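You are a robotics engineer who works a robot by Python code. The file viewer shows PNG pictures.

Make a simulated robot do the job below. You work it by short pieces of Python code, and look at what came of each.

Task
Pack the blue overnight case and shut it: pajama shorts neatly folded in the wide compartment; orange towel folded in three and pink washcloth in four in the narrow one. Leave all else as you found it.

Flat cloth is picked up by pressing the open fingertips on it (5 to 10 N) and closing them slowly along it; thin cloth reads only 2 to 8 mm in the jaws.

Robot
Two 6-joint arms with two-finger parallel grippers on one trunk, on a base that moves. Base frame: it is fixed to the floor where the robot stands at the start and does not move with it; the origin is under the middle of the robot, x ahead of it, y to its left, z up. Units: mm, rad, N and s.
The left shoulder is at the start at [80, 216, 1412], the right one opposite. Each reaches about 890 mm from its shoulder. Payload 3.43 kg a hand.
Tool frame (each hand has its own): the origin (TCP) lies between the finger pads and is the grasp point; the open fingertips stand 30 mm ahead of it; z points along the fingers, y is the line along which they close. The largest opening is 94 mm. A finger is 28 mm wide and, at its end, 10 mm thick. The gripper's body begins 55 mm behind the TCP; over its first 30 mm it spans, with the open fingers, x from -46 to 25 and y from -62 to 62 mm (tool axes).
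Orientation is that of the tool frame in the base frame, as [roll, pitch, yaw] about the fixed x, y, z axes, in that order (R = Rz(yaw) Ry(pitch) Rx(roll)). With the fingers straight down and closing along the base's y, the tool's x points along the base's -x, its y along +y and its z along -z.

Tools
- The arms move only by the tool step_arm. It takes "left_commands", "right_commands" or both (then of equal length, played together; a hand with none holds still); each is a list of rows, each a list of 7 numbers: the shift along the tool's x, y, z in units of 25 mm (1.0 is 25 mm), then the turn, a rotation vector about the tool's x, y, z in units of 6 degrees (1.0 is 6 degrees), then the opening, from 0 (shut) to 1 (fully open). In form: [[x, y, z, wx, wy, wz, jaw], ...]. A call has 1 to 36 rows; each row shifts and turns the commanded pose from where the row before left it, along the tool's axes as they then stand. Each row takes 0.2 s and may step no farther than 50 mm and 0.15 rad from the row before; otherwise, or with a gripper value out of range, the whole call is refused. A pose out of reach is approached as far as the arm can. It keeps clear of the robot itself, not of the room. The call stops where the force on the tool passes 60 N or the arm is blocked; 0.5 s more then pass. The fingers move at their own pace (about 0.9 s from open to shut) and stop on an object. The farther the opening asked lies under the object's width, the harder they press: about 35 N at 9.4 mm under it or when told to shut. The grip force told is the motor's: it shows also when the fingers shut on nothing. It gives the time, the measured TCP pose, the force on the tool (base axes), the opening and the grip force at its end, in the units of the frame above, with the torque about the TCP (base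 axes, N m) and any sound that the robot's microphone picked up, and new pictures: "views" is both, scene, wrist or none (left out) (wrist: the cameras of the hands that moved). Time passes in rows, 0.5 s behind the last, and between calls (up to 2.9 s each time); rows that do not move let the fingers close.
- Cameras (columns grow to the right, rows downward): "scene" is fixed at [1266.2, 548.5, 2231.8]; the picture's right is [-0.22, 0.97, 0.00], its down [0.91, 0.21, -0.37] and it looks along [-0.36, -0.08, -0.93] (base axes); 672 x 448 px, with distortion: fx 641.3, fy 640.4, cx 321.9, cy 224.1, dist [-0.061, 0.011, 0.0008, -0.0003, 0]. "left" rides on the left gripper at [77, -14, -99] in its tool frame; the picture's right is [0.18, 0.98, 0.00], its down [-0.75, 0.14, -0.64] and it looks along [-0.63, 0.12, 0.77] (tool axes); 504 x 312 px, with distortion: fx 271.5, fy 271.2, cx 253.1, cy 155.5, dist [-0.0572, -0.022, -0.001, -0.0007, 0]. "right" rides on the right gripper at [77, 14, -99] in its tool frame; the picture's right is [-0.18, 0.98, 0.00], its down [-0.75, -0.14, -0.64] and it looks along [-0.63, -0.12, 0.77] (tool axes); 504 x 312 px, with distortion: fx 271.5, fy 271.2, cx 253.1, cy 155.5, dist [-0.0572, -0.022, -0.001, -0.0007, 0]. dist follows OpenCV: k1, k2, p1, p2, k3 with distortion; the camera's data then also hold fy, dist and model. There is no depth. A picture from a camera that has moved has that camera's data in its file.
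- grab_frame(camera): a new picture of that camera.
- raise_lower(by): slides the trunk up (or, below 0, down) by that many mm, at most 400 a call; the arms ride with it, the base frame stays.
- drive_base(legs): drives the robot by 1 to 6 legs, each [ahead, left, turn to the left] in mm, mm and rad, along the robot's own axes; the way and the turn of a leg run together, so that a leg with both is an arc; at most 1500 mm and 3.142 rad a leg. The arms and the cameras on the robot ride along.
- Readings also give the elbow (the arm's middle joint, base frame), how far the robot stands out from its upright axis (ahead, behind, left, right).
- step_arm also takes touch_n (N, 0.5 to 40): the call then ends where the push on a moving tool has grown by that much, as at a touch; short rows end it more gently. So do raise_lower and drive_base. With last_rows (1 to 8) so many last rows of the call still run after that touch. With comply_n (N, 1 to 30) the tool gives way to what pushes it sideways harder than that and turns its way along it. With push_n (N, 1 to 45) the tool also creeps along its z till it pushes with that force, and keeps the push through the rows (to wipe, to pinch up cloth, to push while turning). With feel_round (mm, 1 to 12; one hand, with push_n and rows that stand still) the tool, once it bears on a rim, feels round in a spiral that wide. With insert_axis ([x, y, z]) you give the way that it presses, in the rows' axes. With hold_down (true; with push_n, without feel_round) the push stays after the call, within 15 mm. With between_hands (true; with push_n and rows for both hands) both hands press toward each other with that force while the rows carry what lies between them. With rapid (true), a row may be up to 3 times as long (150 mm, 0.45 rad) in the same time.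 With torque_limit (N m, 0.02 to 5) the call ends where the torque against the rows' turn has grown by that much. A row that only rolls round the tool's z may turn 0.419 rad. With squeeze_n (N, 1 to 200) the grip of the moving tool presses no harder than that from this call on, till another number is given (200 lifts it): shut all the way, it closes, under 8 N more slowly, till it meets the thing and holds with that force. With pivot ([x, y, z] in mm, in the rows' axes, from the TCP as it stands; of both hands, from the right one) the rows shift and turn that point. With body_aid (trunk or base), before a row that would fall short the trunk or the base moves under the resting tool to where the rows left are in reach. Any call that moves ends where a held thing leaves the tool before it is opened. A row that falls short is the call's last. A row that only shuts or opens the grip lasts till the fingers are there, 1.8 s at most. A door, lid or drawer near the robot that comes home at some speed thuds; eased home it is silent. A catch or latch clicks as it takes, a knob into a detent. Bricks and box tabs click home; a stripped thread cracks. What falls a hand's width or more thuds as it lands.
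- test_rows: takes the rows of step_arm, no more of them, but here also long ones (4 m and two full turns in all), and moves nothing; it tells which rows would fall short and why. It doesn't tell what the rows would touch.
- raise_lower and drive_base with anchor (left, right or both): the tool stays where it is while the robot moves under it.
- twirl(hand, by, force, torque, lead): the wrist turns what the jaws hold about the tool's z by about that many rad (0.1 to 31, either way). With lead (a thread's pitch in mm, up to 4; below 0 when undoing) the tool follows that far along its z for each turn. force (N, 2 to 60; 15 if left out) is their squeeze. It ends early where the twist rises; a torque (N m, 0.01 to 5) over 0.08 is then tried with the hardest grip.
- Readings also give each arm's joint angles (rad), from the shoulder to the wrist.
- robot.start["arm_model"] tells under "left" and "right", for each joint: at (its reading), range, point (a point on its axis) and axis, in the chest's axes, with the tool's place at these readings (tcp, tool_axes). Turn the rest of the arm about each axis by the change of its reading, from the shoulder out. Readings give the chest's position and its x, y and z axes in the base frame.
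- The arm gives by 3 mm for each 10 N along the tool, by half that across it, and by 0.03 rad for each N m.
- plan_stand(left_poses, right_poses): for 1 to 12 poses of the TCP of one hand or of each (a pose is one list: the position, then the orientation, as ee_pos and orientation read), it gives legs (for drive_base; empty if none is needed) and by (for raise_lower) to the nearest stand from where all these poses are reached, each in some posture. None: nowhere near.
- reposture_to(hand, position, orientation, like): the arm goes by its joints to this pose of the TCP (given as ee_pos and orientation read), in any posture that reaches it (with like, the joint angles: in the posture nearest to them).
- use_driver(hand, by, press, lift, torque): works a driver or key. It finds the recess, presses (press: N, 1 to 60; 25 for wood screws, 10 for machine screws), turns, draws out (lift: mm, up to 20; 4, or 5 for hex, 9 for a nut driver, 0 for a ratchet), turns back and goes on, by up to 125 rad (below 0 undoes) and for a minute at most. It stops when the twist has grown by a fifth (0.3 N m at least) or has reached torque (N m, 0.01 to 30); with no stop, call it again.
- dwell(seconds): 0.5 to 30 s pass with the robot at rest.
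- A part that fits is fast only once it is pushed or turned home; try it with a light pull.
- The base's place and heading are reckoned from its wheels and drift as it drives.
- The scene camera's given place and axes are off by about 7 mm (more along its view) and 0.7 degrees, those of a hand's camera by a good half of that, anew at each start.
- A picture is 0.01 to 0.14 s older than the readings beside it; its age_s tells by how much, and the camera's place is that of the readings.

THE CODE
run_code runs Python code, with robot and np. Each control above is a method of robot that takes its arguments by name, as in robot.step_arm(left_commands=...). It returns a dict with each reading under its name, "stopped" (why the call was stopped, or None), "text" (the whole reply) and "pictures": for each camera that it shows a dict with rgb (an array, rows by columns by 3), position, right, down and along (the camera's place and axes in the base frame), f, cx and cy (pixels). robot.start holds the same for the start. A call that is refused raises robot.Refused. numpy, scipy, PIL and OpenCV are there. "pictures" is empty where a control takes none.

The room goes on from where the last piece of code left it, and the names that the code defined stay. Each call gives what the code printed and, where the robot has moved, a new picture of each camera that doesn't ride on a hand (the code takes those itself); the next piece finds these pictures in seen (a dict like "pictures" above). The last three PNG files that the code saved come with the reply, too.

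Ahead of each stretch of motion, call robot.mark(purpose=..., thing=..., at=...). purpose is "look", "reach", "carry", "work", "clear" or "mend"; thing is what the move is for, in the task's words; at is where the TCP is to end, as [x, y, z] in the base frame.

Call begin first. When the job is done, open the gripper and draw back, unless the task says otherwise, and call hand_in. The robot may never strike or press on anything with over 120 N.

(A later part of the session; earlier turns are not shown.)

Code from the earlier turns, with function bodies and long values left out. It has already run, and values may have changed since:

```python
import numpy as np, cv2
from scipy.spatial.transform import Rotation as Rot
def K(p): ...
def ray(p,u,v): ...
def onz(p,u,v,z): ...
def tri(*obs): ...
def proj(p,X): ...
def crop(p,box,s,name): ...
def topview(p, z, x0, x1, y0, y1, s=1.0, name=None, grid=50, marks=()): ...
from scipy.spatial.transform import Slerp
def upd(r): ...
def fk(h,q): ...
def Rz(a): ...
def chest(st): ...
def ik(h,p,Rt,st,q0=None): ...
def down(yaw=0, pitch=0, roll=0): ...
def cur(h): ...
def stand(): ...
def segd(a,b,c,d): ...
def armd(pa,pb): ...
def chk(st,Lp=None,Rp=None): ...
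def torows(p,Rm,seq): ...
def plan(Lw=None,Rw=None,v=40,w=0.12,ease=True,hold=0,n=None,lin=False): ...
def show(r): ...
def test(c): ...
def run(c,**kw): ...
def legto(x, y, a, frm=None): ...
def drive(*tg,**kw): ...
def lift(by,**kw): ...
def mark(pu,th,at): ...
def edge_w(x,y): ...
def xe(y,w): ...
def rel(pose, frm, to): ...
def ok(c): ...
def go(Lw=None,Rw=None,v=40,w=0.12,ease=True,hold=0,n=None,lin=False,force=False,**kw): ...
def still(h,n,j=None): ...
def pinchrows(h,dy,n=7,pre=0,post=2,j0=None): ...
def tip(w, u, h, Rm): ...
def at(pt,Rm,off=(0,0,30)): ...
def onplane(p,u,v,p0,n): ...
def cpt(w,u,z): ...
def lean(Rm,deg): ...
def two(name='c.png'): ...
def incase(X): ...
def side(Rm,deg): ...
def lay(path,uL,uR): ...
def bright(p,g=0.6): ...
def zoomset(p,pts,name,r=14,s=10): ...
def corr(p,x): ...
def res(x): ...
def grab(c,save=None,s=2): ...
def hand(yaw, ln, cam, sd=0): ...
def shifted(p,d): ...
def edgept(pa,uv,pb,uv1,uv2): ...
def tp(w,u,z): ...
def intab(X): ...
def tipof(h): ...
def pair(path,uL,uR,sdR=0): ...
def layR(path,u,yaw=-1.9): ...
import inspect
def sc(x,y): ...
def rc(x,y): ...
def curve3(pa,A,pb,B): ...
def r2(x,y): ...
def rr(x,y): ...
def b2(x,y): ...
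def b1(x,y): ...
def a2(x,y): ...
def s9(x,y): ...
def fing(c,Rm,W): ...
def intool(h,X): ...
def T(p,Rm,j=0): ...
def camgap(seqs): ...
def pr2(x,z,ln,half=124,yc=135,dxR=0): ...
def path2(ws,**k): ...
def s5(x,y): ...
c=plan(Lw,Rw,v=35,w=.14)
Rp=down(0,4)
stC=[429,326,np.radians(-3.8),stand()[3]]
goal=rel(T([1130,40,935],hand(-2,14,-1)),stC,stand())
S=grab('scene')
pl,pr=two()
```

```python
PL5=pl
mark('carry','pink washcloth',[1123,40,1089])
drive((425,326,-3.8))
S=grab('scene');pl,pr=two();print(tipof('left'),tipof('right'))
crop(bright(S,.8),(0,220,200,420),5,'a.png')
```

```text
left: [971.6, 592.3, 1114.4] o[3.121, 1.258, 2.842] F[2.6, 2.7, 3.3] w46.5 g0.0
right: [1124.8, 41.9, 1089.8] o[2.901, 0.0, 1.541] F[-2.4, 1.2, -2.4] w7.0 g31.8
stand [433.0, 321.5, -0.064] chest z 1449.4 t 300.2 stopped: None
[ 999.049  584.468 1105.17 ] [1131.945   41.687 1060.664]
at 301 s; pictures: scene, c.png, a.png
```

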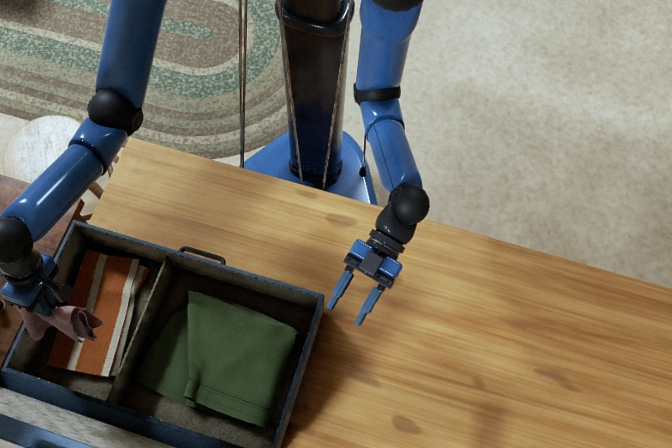

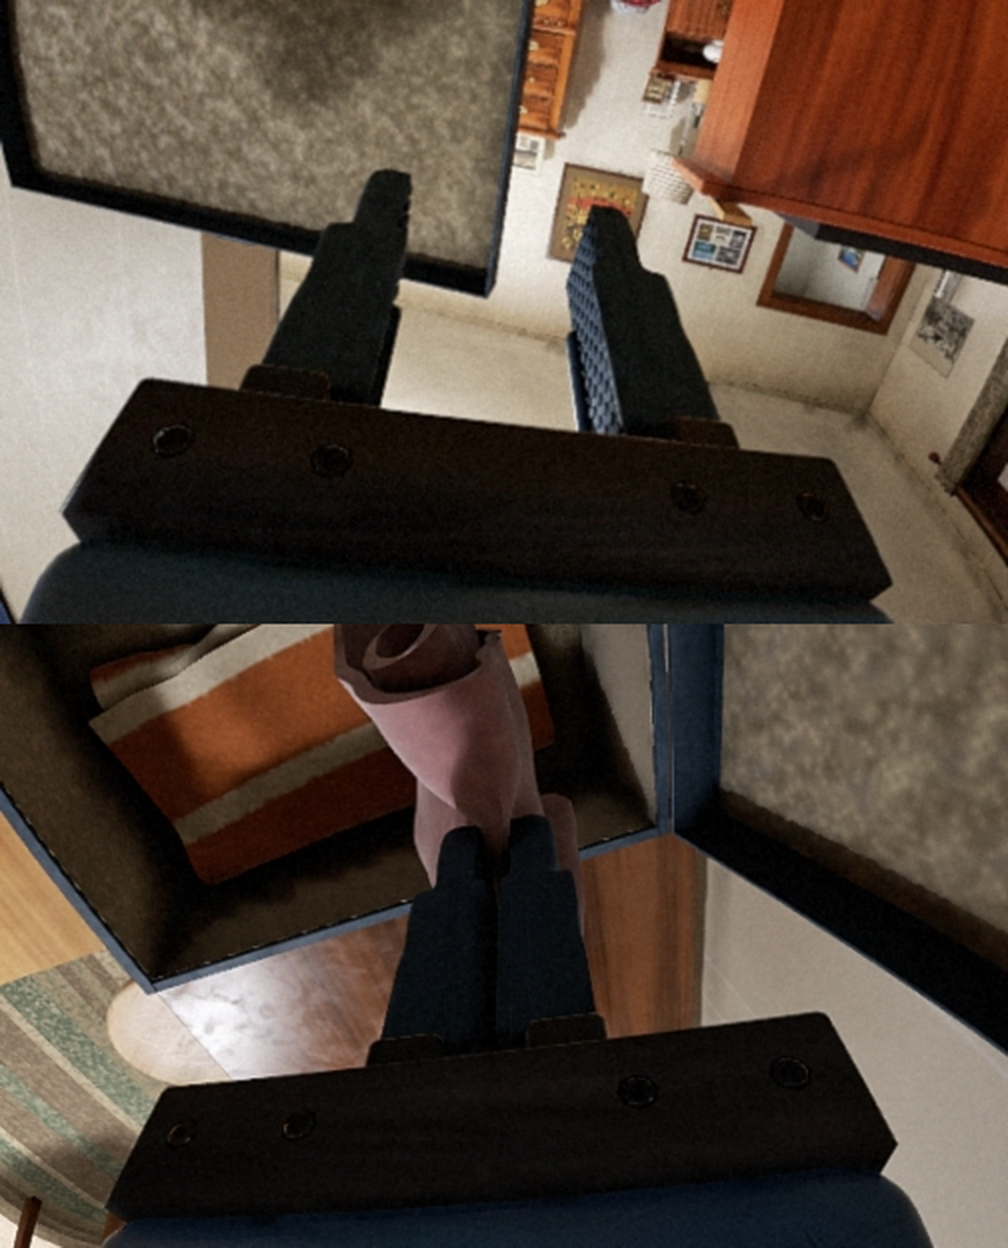

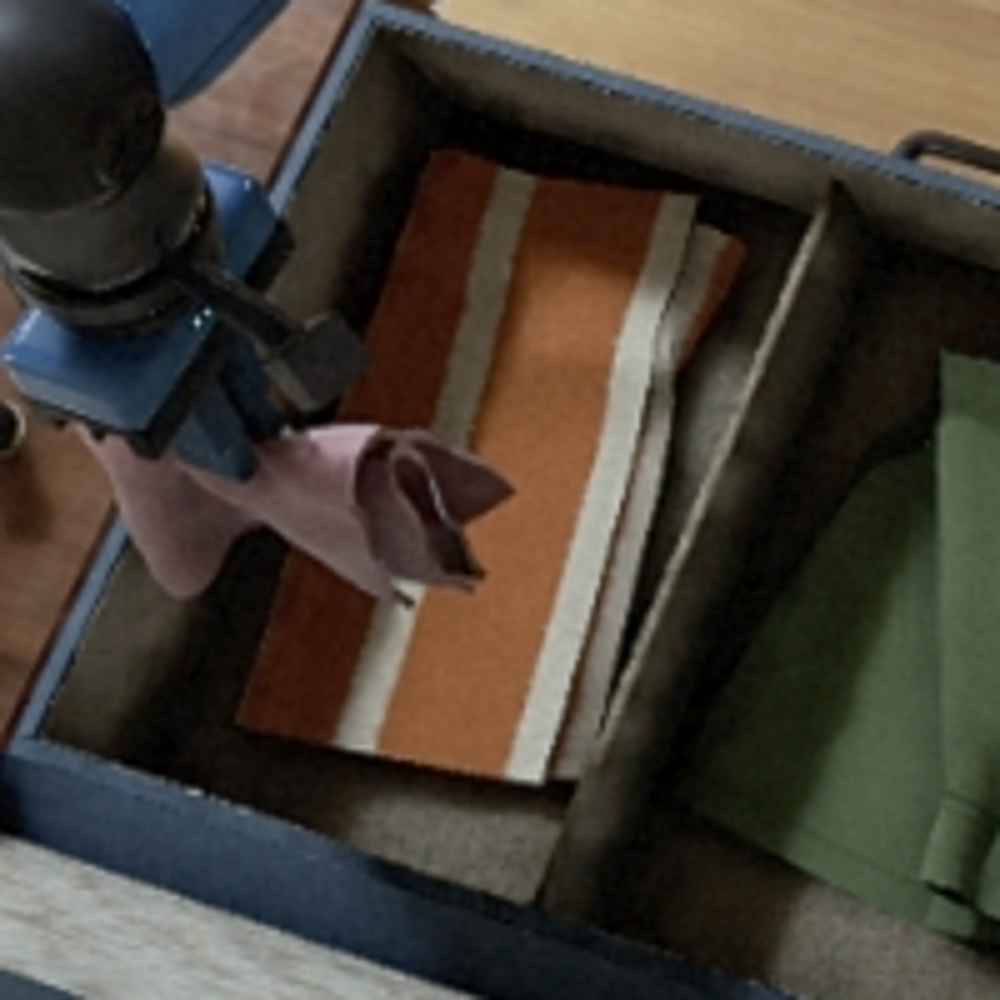

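```python
PL6,PR6=pl,pr
FR=onz(pr,*rr(151,994),890);BR=onz(pr,*rr(670,834),890);F2=onz(pr,*rr(0,812),890)
print(FR,BR,F2,np.linalg.norm(BR-FR),np.degrees(np.arctan2(*(BR-FR)[1::-1])),np.degrees(np.arctan2(*(F2-FR)[1::-1])))
print('old frame',incase(FR),incase(BR))
for q in[(205,881),(553,742),(88,721),(92,670)]: print(q,incase(onz(pr,*rr(*q),805)).round())
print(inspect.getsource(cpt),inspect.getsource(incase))
def s5(x,y): return (x/5-.5,220+y/5-.5)
d=tipof('right')+[8,0,3]-onz(S,*s5(213,470),1063);print(d, FR-onz(S,*s5(372,2),890))
Ss=shifted(S,[d[0],d[1],0])
print(tri((Ss,*s5(483,577)),(pr,*rr(500,631))),tri((Ss,*s5(180,595)),(pr,*rr(570,797))))
crop(bright(pr,.7),(150,0,310,140),6,'b.png')
```

```text
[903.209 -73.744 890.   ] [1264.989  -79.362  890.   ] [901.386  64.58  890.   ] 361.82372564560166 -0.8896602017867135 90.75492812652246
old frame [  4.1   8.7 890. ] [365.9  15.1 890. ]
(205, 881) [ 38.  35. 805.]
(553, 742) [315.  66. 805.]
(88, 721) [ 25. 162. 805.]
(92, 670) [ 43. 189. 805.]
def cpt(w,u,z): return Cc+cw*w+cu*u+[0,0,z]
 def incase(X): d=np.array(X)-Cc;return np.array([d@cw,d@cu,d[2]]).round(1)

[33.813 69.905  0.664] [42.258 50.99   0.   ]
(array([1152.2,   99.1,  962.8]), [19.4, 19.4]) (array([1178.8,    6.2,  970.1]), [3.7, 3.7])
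at 301 s; pictures: b.png
```

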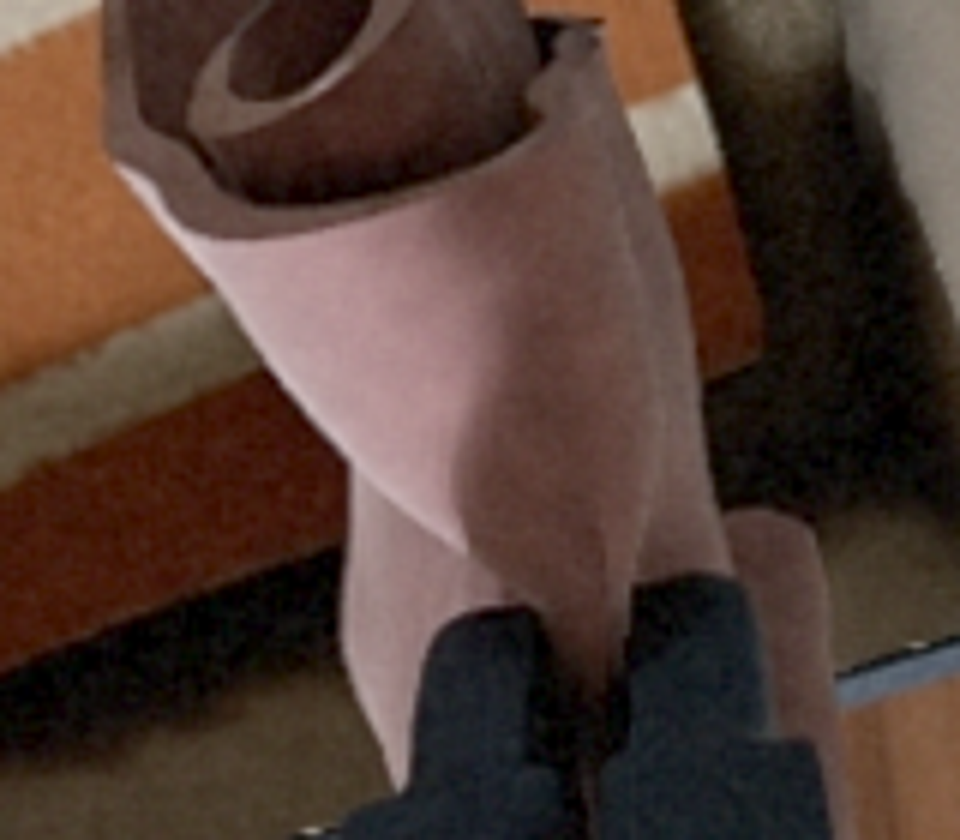

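```python
Cc=np.array([903.,-74.,0]);a_=np.radians(-0.6);cw=np.array([np.cos(a_),np.sin(a_),0]);cu=np.array([-np.sin(a_),np.cos(a_),0])
def LR(path,u=120,yaw=2.0): return [T(cpt(w,u,z),hand(yaw,ln,-1)) for w,z,ln in path]
Rw=LR([(262,990,25),(280,928,33),(257,899,34),(200,882,34)])
mark('carry','pink washcloth',LR([(135,830,34)])[0][0])
go(Rw=Rw,v=22)
S=grab('scene');pr=grab('right','r.png');print(incase(tipof('right')))
crop(bright(S,.8),(0,220,200,420),5,'a.png')
```

```text
left: [971.9, 592.5, 1114.2] o[3.121, 1.258, 2.842] F[2.1, 2.3, 3.6] w46.5 g0.1
right: [1089.4, 44.0, 907.3] o[2.545, -0.004, 1.604] F[-2.1, 0.0, -2.0] w6.8 g31.1
stand [433.0, 321.5, -0.064] chest z 1449.4 t 304.2 stopped: None
  | right joints allow a turn about the tool's z of: [1.571, -4.363]
[202.  120.8 882.5]
at 304 s; pictures: scene, r.png, a.png
```

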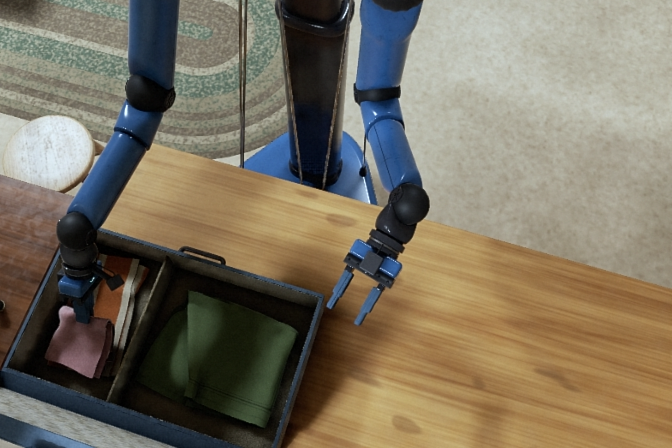

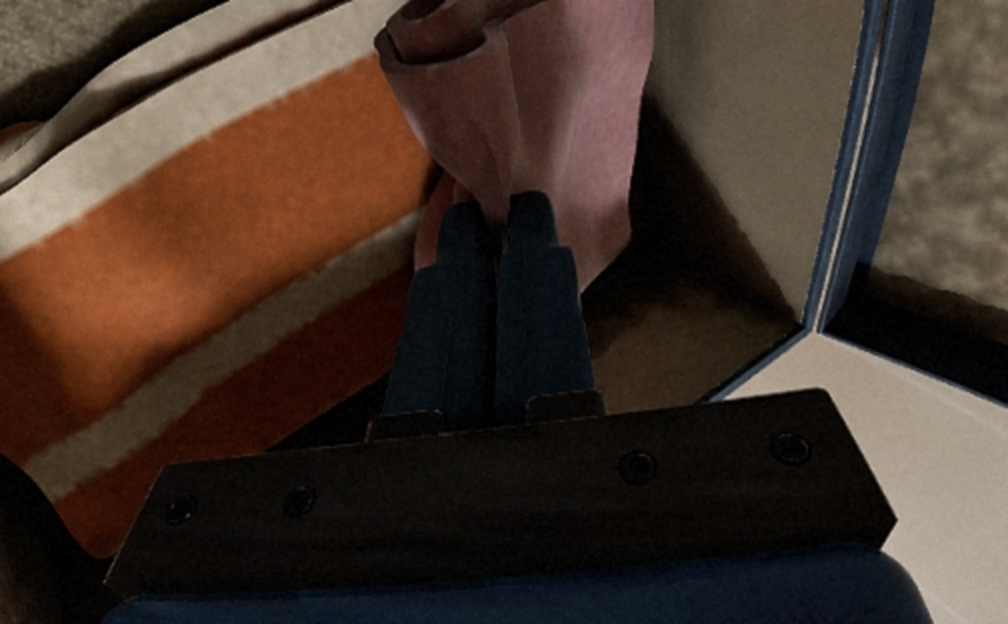

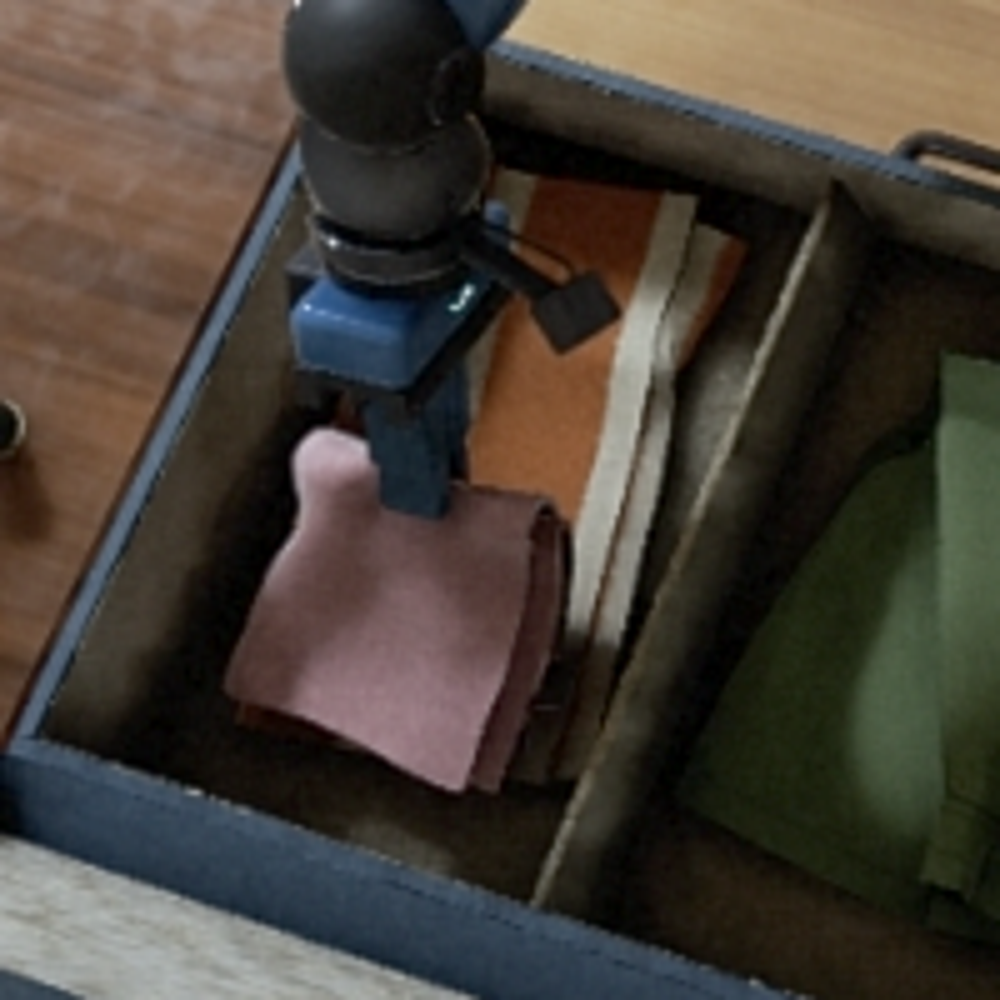

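```python
Rw=LR([(160,873,33),(141,852,31),(132,831,30)],u=119)
go(Rw=Rw,v=16)
S=grab('scene');pr=grab('right','r.png');print(incase(tipof('right')))
crop(bright(S,.8),(0,220,200,420),5,'a.png')
```

```text
left: [972.0, 592.5, 1114.2] o[3.121, 1.258, 2.842] F[2.2, 2.0, 3.4] w46.5 g0.1
right: [1021.0, 43.0, 858.0] o[2.616, 0.003, 1.606] F[-1.6, 0.1, 0.4] w6.8 g31.1
stand [433.0, 321.5, -0.064] chest z 1449.4 t 306.3 stopped: None
  | right joints allow a turn about the tool's z of: [1.571, -4.363]
[131.8 118.8 832. ]
at 306 s; pictures: scene, r.png, a.png
```

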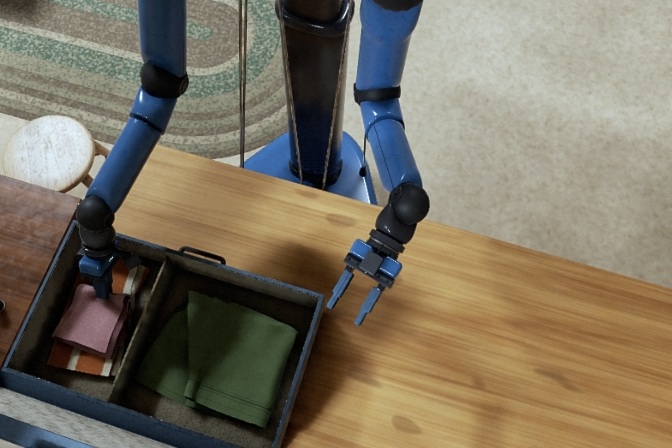

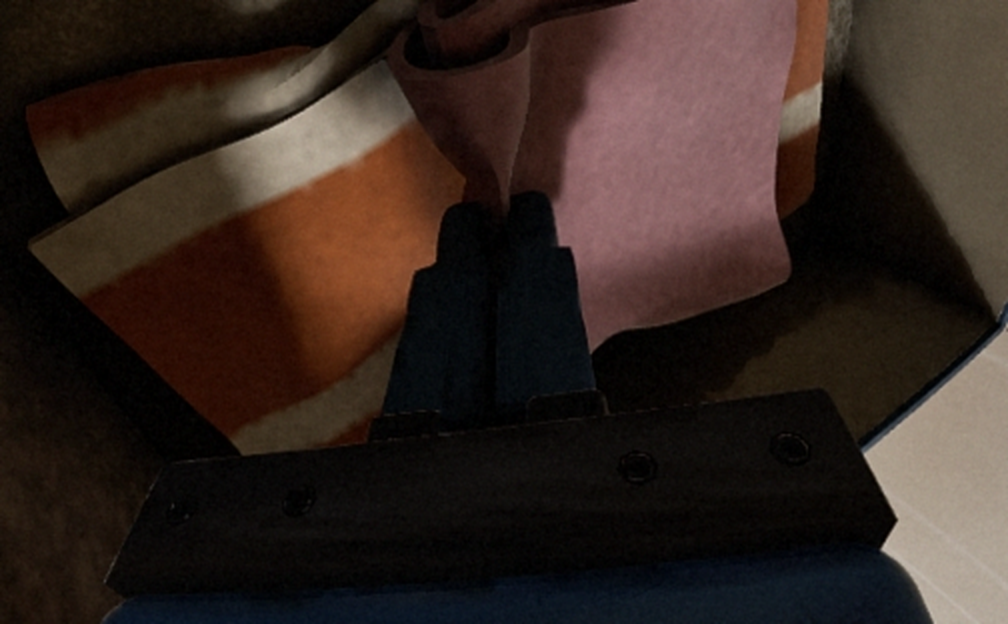

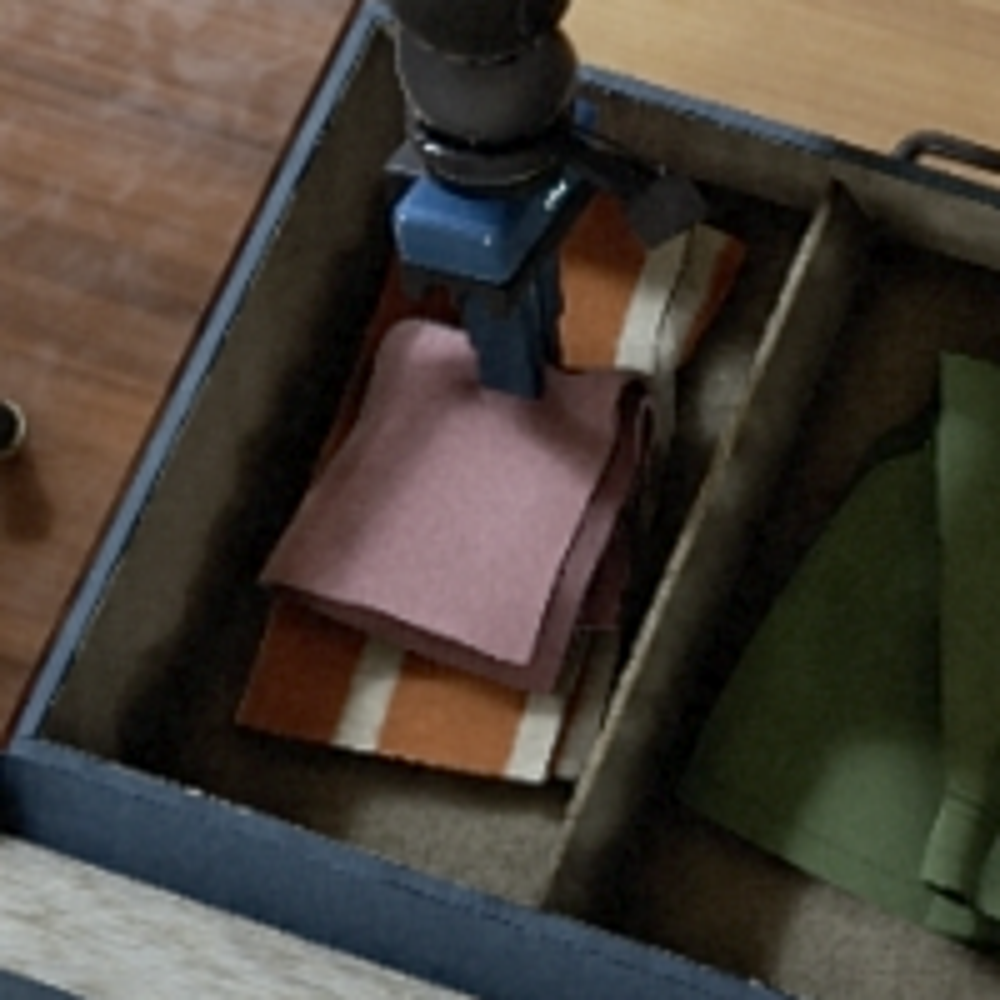

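```python
Rh=hand(2,30,-1)
Rs=[T(cpt(131,119,832),Rh,.26),T(cpt(129,119,836),Rh,.26),T(cpt(126,119,846),Rh,.28),T(cpt(122,119,862),Rh,.32),T(cpt(120,119,885),hand(2,27,-1),.36),T(cpt(125,119,912),hand(2,23,-1),.4),T(cpt(132,119,935),hand(2,19,-1),.4),T(cpt(137,119,948),hand(2,17,-1),.4)]
c=dict(right_commands=torows(*cur('right'),Rs))
mark('clear','pink washcloth',Rs[-1][0])
print(ok(c));run(c)
S=grab('scene');pr=grab('right');print(incase(tipof('right')))
crop(bright(pr,.7),(0,0,504,312),2,'r.png')
crop(bright(S,.8),(0,220,200,420),5,'a.png')
```

```text
True
left: [972.1, 592.4, 1114.1] o[3.121, 1.258, 2.842] F[1.8, 1.9, 3.4] w46.5 g0.2
right: [1032.2, 43.6, 975.9] o[2.848, 0.002, 1.604] F[-1.5, -0.3, -1.9] w37.8 g0.0
stand [433.0, 321.5, -0.064] chest z 1449.4 t 308.4 stopped: None
  | right joints allow a turn about the tool's z of: [1.571, -4.363]
[136.6 119.3 947.2]
at 308 s; pictures: scene, r.png, a.png
```

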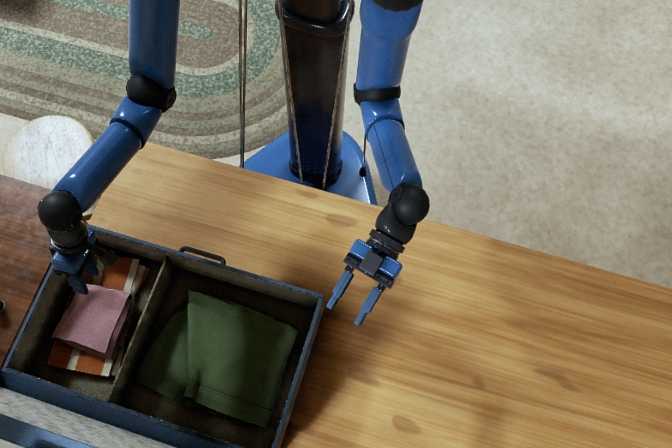

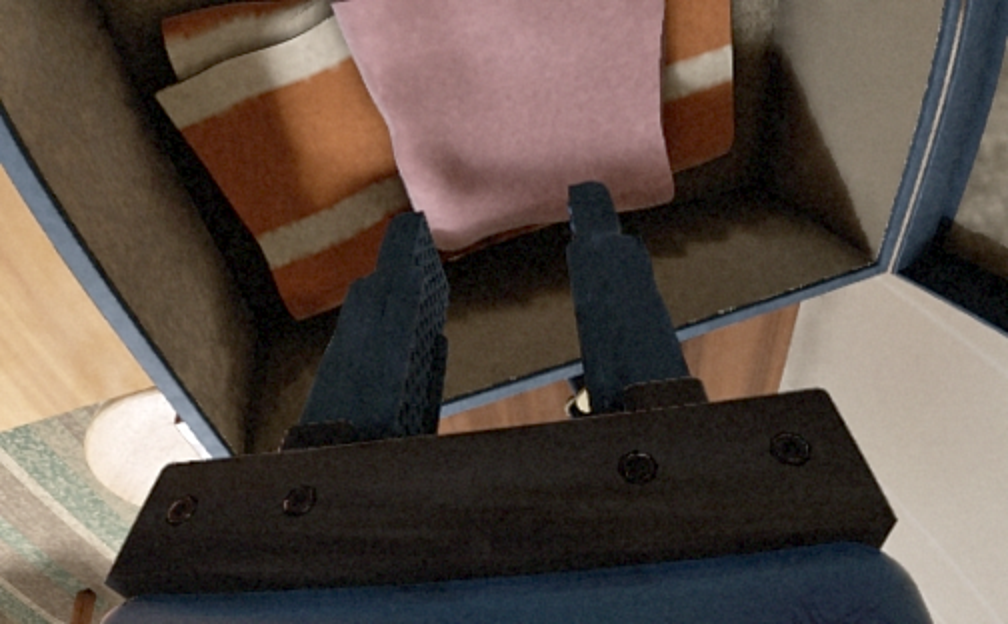

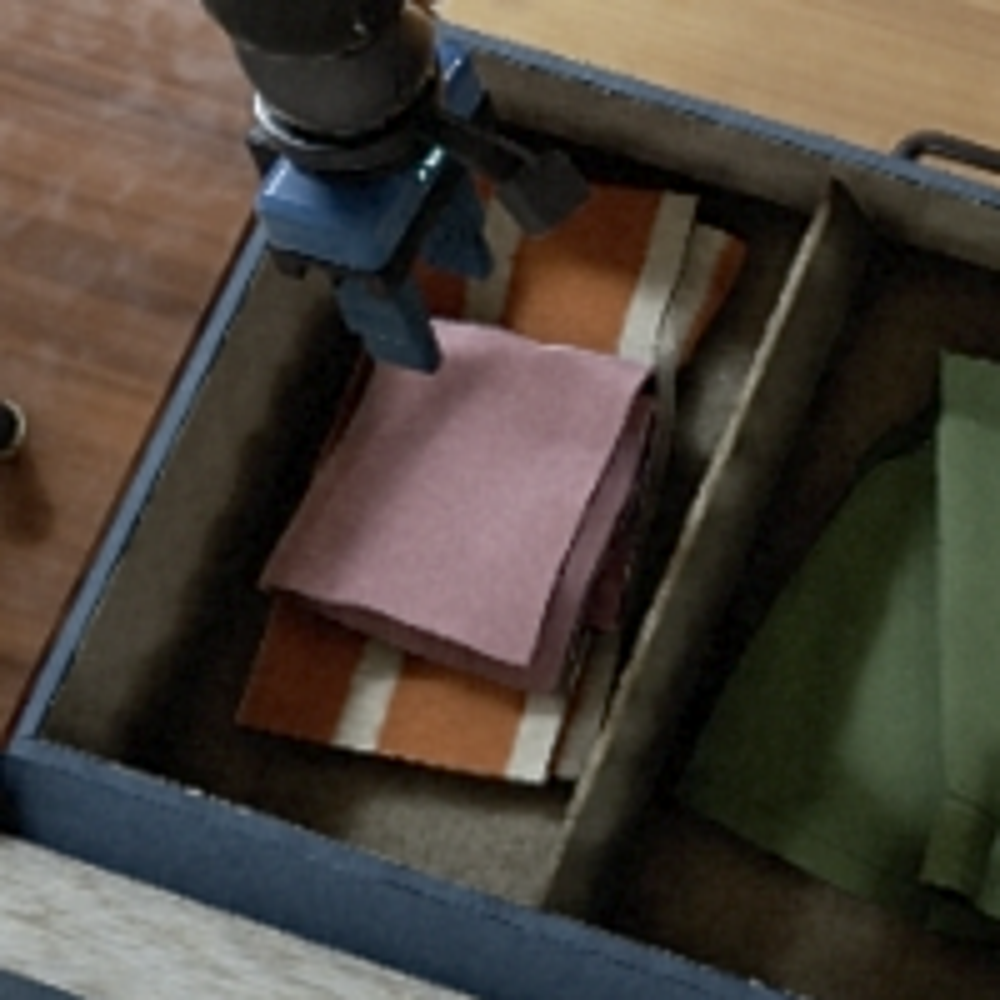

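```python
pl=grab('left')
def onu(p,u_,v_,u):
    o,d=ray(p,u_,v_);t=(u-(o-Cc)@cu)/(d@cu);return o+d*t
for q,u in[((490,297),600),((11,185),0)]:
    X=incase(onu(pl,*r2(*q),u));print(X,np.hypot(X[0]-362,X[2]-890),np.degrees(np.arctan2(X[2]-890,362-X[0])))
for a,b in[((490,297),(632,243)),((11,185),(283,172))]:
    X,e=tri((pl,*r2(*a)),(PL5,*r2(*b)));print(incase(X),e)
pa=np.mean([grab('left')['rgb'].astype(float) for _ in range(5)],0);pl['rgb']=pa.astype(np.uint8)
crop(bright(pl,.55),(0,70,260,170),4,'a.png')
crop(bright(PL5,.55),(180,80,300,130),8,'b.png')
acc=np.mean([grab('scene')['rgb'].astype(float) for _ in range(8)],0);Sm=dict(S);Sm['rgb']=acc.astype(np.uint8)
crop(Sm,(0,400,110,448),10,'t.png')
```

```text
[ 420.7  600.  1249.6] 364.3595065316671 99.27101814592616
[ 421.5    0.  1251.8] 366.6599105438171 99.339011748874
[ 438.9  595.9 1255.1] [1.5, 1.5]
[ 427.4   -8.4 1254.8] [0.7, 0.7]
at 308 s; pictures: a.png, b.png, t.png
```

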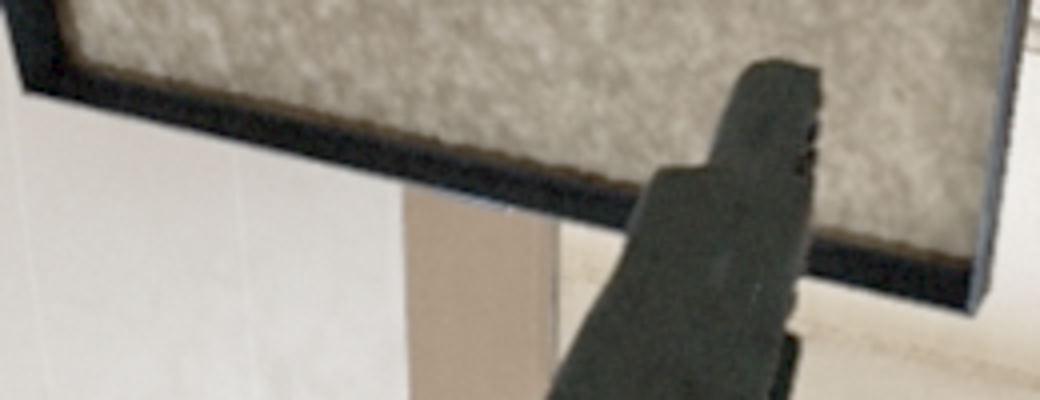

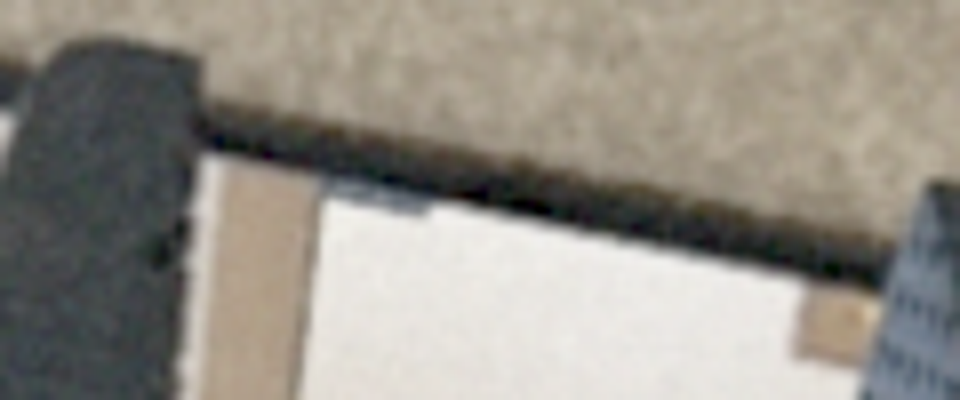

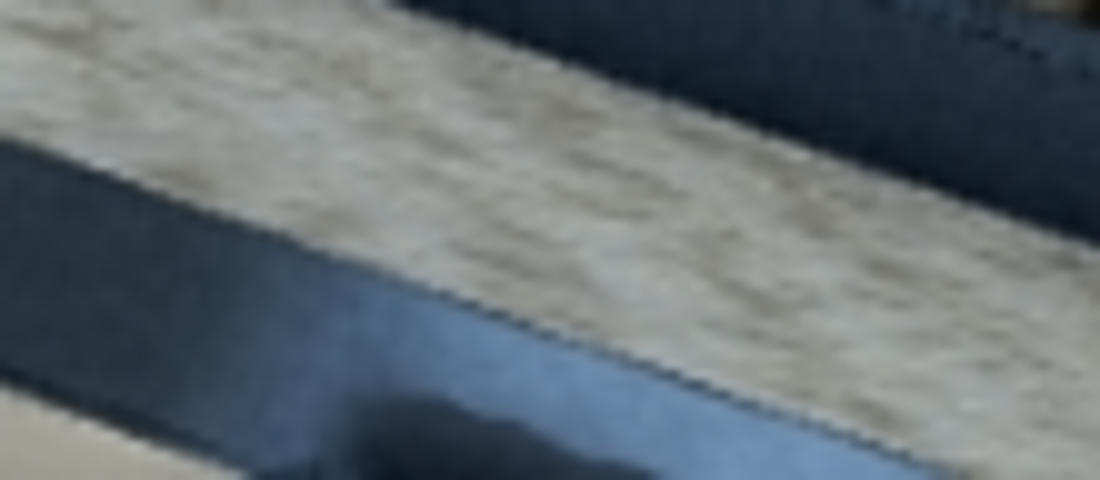

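```python
for q in[(220.5,104),(233.5,106)]:
    o,d=ray(PL5,*q);X=o+d*(1352-o[0])/d[0];print(X.round(),incase(X))
Rg=down(-0.6,65)
chk(stand(),None,(at(cpt(455,300,1258),Rg),Rg))
Rm_=Slerp([0,1],Rot.from_matrix([cur('right')[1],Rg]))([.2,.65]).as_matrix()
Rw=[T([1065,75,1030],Rm_[0],.5),T([1160,165,1200],Rm_[1],.7),T(cpt(372,300,1300),Rg,.9)]
Lw=[T([975,605,1090],down(-20,68),.5),T([900,640,1040],down(-30,60),.5),T([860,650,1010],down(-36,54),.5)]
c=plan(Lw,Rw,v=40,w=.14);print(len(c['left_commands']),ok(c))
mark('reach','lid of the case',at(cpt(455,300,1258),Rg))
if ok(c): run(c)
S=grab('scene');pl,pr=two();print(incase(tipof('right')))
```

```text
[1352.  197. 1266.] [ 446.1  275.2 1265.7]
[1352.  242. 1263.] [ 445.7  320.7 1263.1]
   right err 0.0 [-0.25  1.12  0.    0.67 -0.28 -0.68  0.31] elbow [ 836.  165. 1324.]
15 True
left: [842.5, 666.1, 1028.7] o[-3.138, 0.942, 2.515] F[1.4, 0.5, 2.6] w46.5 g0.0
right: [1251.8, 222.9, 1312.3] o[-3.136, 1.129, 3.14] F[-4.7, 1.5, -1.0] w85.7 g0.0
stand [433.0, 321.5, -0.064] chest z 1449.4 t 312.9 stopped: None
  | left joints allow a turn about the tool's z of: [1.571, -4.189]
  | right joints allow a turn about the tool's z of: [2.793, -3.142]
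[ 372.8  300.6 1299.5]
at 313 s; pictures: scene, c.png
```

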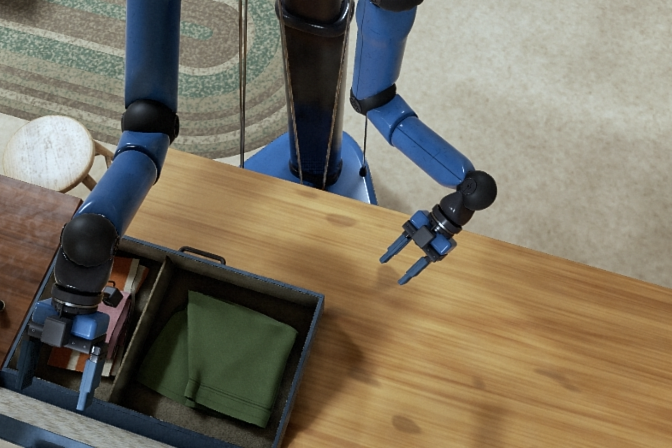

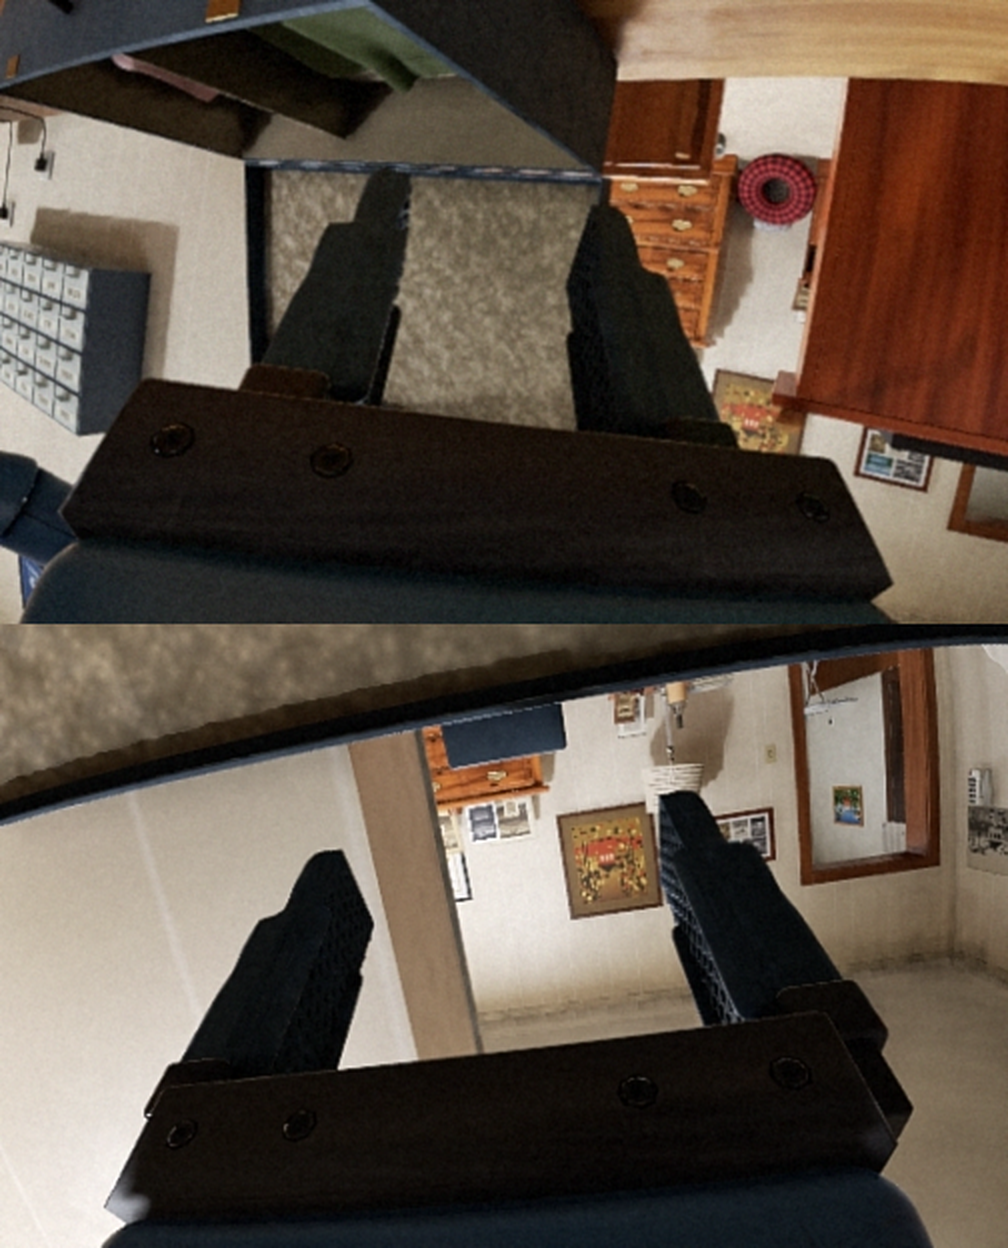

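```python
PR7=pr;pa=np.mean([grab('right')['rgb'].astype(float) for _ in range(6)],0);PR7['rgb']=pa.astype(np.uint8)
crop(bright(PR7,.55),(195,20,315,90),9,'a.png')
print(incase(np.array(PR7['position'])))
def onw(p,u_,v_,w):
    o,d=ray(p,u_,v_);t=(w-(o-Cc)@cw)/(d@cw);return incase(o+d*t)
for w in(435,445,455):
    print(w,[onw(PR7,*rr(*q),w) for q in[(448,768),(566,749),(442,724),(561,703)]])
for q in[(0,826),(200,777),(400,731),(600,695),(800,662),(1000,643)]: print(onw(PR7,*rr(*q),425))
for q in[(100,775),(400,708),(700,652)]: print('inner',onw(PR7,*rr(*q),420))
```

```text
[ 223.2  315.7 1282.7]
435 [array([ 435. ,  278.6, 1267. ]), array([ 435. ,  323.5, 1267.6]), array([ 435. ,  279.4, 1250.9]), array([ 435. ,  324. , 1251.3])]
445 [array([ 445. ,  276.9, 1266.2]), array([ 445. ,  323.9, 1266.9]), array([ 445. ,  277.6, 1249.4]), array([ 445. ,  324.4, 1249.8])]
455 [array([ 455. ,  275.1, 1265.5]), array([ 455. ,  324.3, 1266.2]), array([ 455. ,  275.9, 1247.9]), array([ 455. ,  324.8, 1248.3])]
[ 425.    81.3 1253.1]
[ 425.   184.5 1253.7]
[ 425.   265.6 1252.1]
[ 425.   337.3 1252.4]
[ 425.   405.9 1252. ]
[ 425.   483.6 1251.4]
inner [ 420.   145.1 1245.1]
inner [ 420.   268.4 1245.3]
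inner [ 420.   371.  1244.9]
at 313 s; pictures: a.png
```

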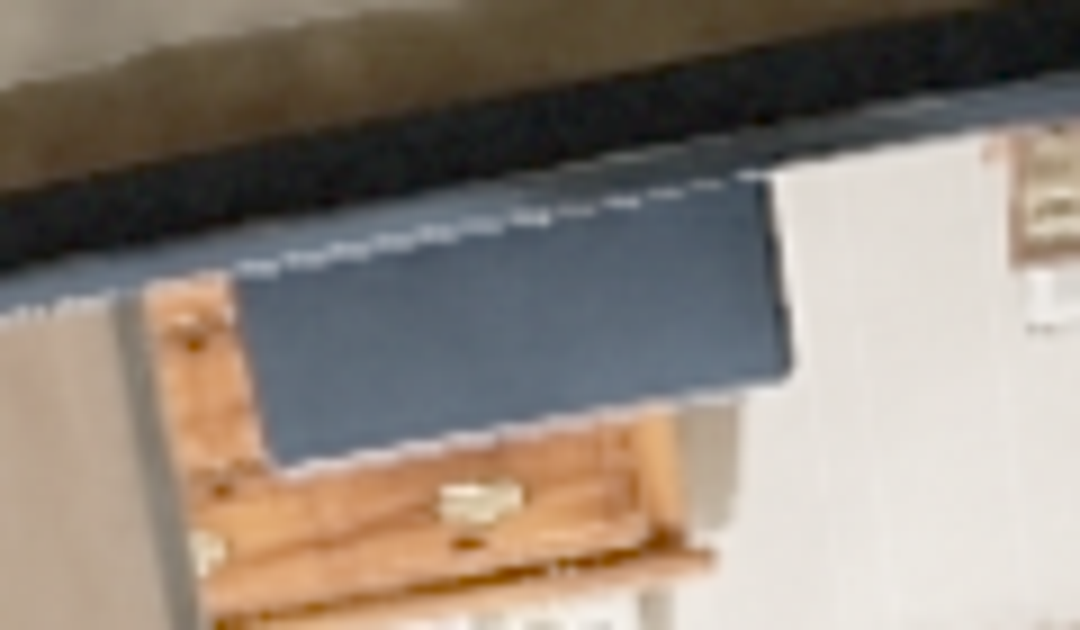

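```python
HG=[364.,890.];TH0=99.3
def lidpt(th,r,n,u=300.5):
    t=np.radians(th);return cpt(HG[0]-r*np.cos(t)+n*np.sin(t),u,HG[1]+r*np.sin(t)+n*np.cos(t))
PIV=np.array([6,0,22.]);GR=[379,34]
def lidpose(th,j=0):
    ln=65+(TH0-th)/TH0*20;Rm=down(-0.6,ln);return (lidpt(th,*GR)-Rm@PIV,Rm,j)
g=lidpose(TH0,.74);print(g[0],incase(g[0]+Rg[:,2]*30))
for th in(99.3,80,60,40,20,0):
    p=lidpose(th);q,e,pts=ik('right',p[0],p[1],stand());print(th,p[0].round(),round(e,1),q.round(2),pts[3].round())
pre=(g[0]-Rg[:,2]*32+[0,0,1],Rg,.74)
go(Rw=[pre],v=22)
pr=grab('right');crop(bright(pr,.6),(130,30,380,190),4,'a.png');print(incase(tipof('right')))
```

```text
[1347.52   221.861 1273.259] [ 468.6  300.5 1260.6]
99.3 [1348.  222. 1273.] 0.0 [-0.25  1.23  0.    0.44 -0.33 -0.58  0.36] [ 847.  166. 1363.]
80 [1219.  223. 1283.] 0.0 [-0.29  0.72  0.    1.49 -0.26 -1.03  0.23] [ 758.  162. 1198.]
60 [1091.  225. 1247.] 0.0 [-0.37  0.34  0.    1.97 -0.34 -1.09  0.26] [ 649.  149. 1119.]
40 [ 982.  226. 1170.] 0.0 [-0.49 -0.05  0.    2.16 -0.56 -0.88  0.48] [ 517.  109. 1084.]
20 [ 905.  226. 1061.] 0.0 [-0.62 -0.32  0.    2.01 -1.13 -0.63  1.14] [ 432.   59. 1092.]
0 [870. 227. 932.] 0.0 [-0.72 -0.31  0.    1.54 -1.86 -0.7   2.01] [ 438.   55. 1091.]
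left: [842.4, 665.9, 1028.6] o[-3.138, 0.942, 2.517] F[1.5, 0.5, 2.5] w46.5 g0.2
right: [1319.1, 222.1, 1288.3] o[-3.14, 1.136, 3.135] F[-4.2, 0.5, -1.4] w69.3 g0.2
stand [433.0, 321.5, -0.064] chest z 1449.4 t 314.6 stopped: None
  | right joints allow a turn about the tool's z of: [2.618, -3.142]
[ 440.2  300.5 1275.7]
at 315 s; pictures: scene, a.png
```

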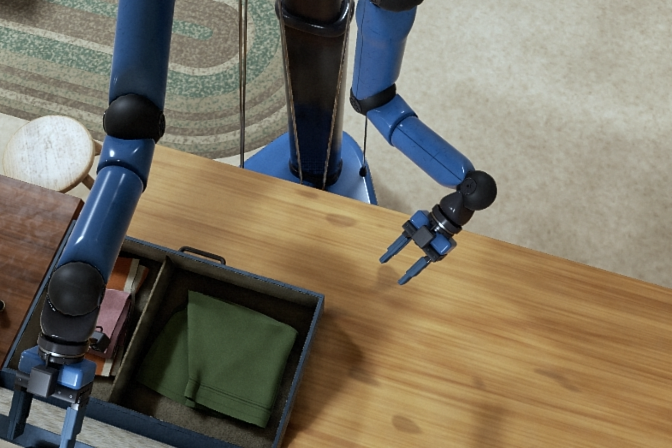

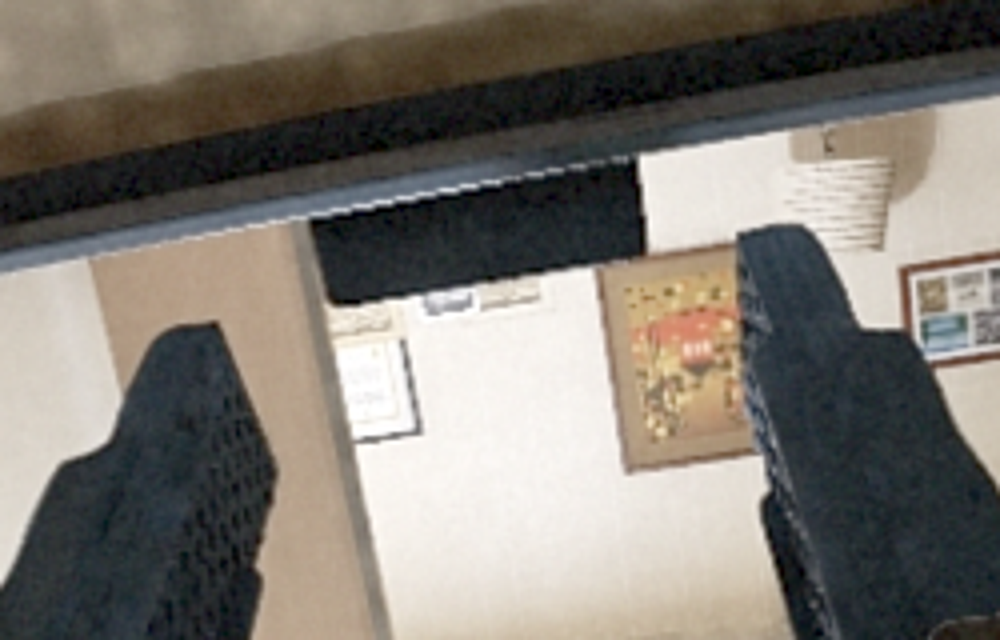

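```python
PR8=pr
def c7(x,y): return (195+x/9-.5,20+y/9-.5)
def c8(x,y): return (130+x/4-.5,30+y/4-.5)
for a,b in[((276,472),(332,305)),((797,378),(647,256))]:
    X,e=tri((PR7,*c7(*a)),(PR8,*c8(*b)));print(incase(X),e)
print(incase(np.array(PR8['position'])))
def lineint(pa,a,pb,b):
    A=[onw(pa,*a,w)[2] for w in(400,450)];B=[onw(pb,*b,w)[2] for w in(400,450)]
    t=(B[0]-A[0])/((A[1]-A[0])-(B[1]-B[0]));return round(400+50*t,1),round(A[0]+t*(A[1]-A[0]),1)
print('silhouette',lineint(PR7,c7(520,218),PR8,c8(480,186)))
print('black/blue',lineint(PR7,c7(480,180),PR8,c8(480,155)),lineint(PR7,c7(480,180),PR8,c8(480,122)))
print('brown/black',lineint(PR7,c7(480,92),PR8,c8(480,83)))
for q in[(480,186),(480,155),(480,122),(480,83)]: print([onw(PR8,*c8(*q),w) for w in(420,450)])
```

```text
[ 460.1  275.2 1265.4] [0.2, 0.2]
[ 456.7  324.5 1265.5] [0.2, 0.2]
[ 290.7  315.9 1257.7]
silhouette (np.float64(421.9), np.float64(1252.8))
black/blue (np.float64(423.5), np.float64(1249.3)) (np.float64(472.4), np.float64(1241.2))
brown/black (np.float64(445.9), np.float64(1238.5))
[array([ 420. ,  304.6, 1252.9]), array([ 450. ,  301.9, 1251.8])]
[array([ 420. ,  305.1, 1249.5]), array([ 450. ,  302.7, 1247.6])]
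[array([ 420. ,  305.8, 1245.9]), array([ 450. ,  303.4, 1243.2])]
[array([ 420. ,  306.5, 1241.7]), array([ 450. ,  304.3, 1238. ])]
at 315 s; pictures: none, as the robot has not moved
```

```python
HG=[363.,892.];GR=[378,35]
def lidpt(th,r,n,u=300.0):
    t=np.radians(th);return cpt(HG[0]-r*np.cos(t)+n*np.sin(t),u,HG[1]+r*np.sin(t)+n*np.cos(t))
g=lidpose(TH0,.68)
mark('reach','lid of the case',g[0])
go(Rw=[g],v=12)
r=run(dict(right_commands=still('right',3,0)),squeeze_n=14)
pr=grab('right');crop(bright(pr,.6),(130,30,380,190),4,'a.png');print(incase(tipof('right')),cur('right')[0]-g[0])
```

```text
left: [842.4, 665.9, 1028.6] o[-3.138, 0.942, 2.517] F[1.5, 0.3, 2.5] w46.5 g0.0
right: [1346.5, 221.4, 1274.2] o[3.14, 1.136, 3.124] F[-3.5, 0.8, 0.0] w63.5 g0.0
stand [433.0, 321.5, -0.064] chest z 1449.4 t 316.2 stopped: None
  | right joints allow a turn about the tool's z of: [2.618, -3.316]
left: [842.5, 666.1, 1028.5] o[-3.138, 0.942, 2.517] F[1.4, 0.5, 2.5] w46.5 g0.0
right: [1346.6, 222.4, 1274.1] o[-3.142, 1.136, 3.124] F[-1.4, 0.8, 1.3] w50.0 g14.3
stand [433.0, 321.5, -0.064] chest z 1449.5 t 317.8 stopped: None
  | left_mean force: [1.42, 0.47, 2.58]
  | right_mean force: [-2.35, 1.09, 0.15]
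  | right joints allow a turn about the tool's z of: [2.618, -3.316]
[ 467.7  300.8 1261.5] [-0.74   1.037 -0.011]
at 318 s; pictures: scene, a.png
```

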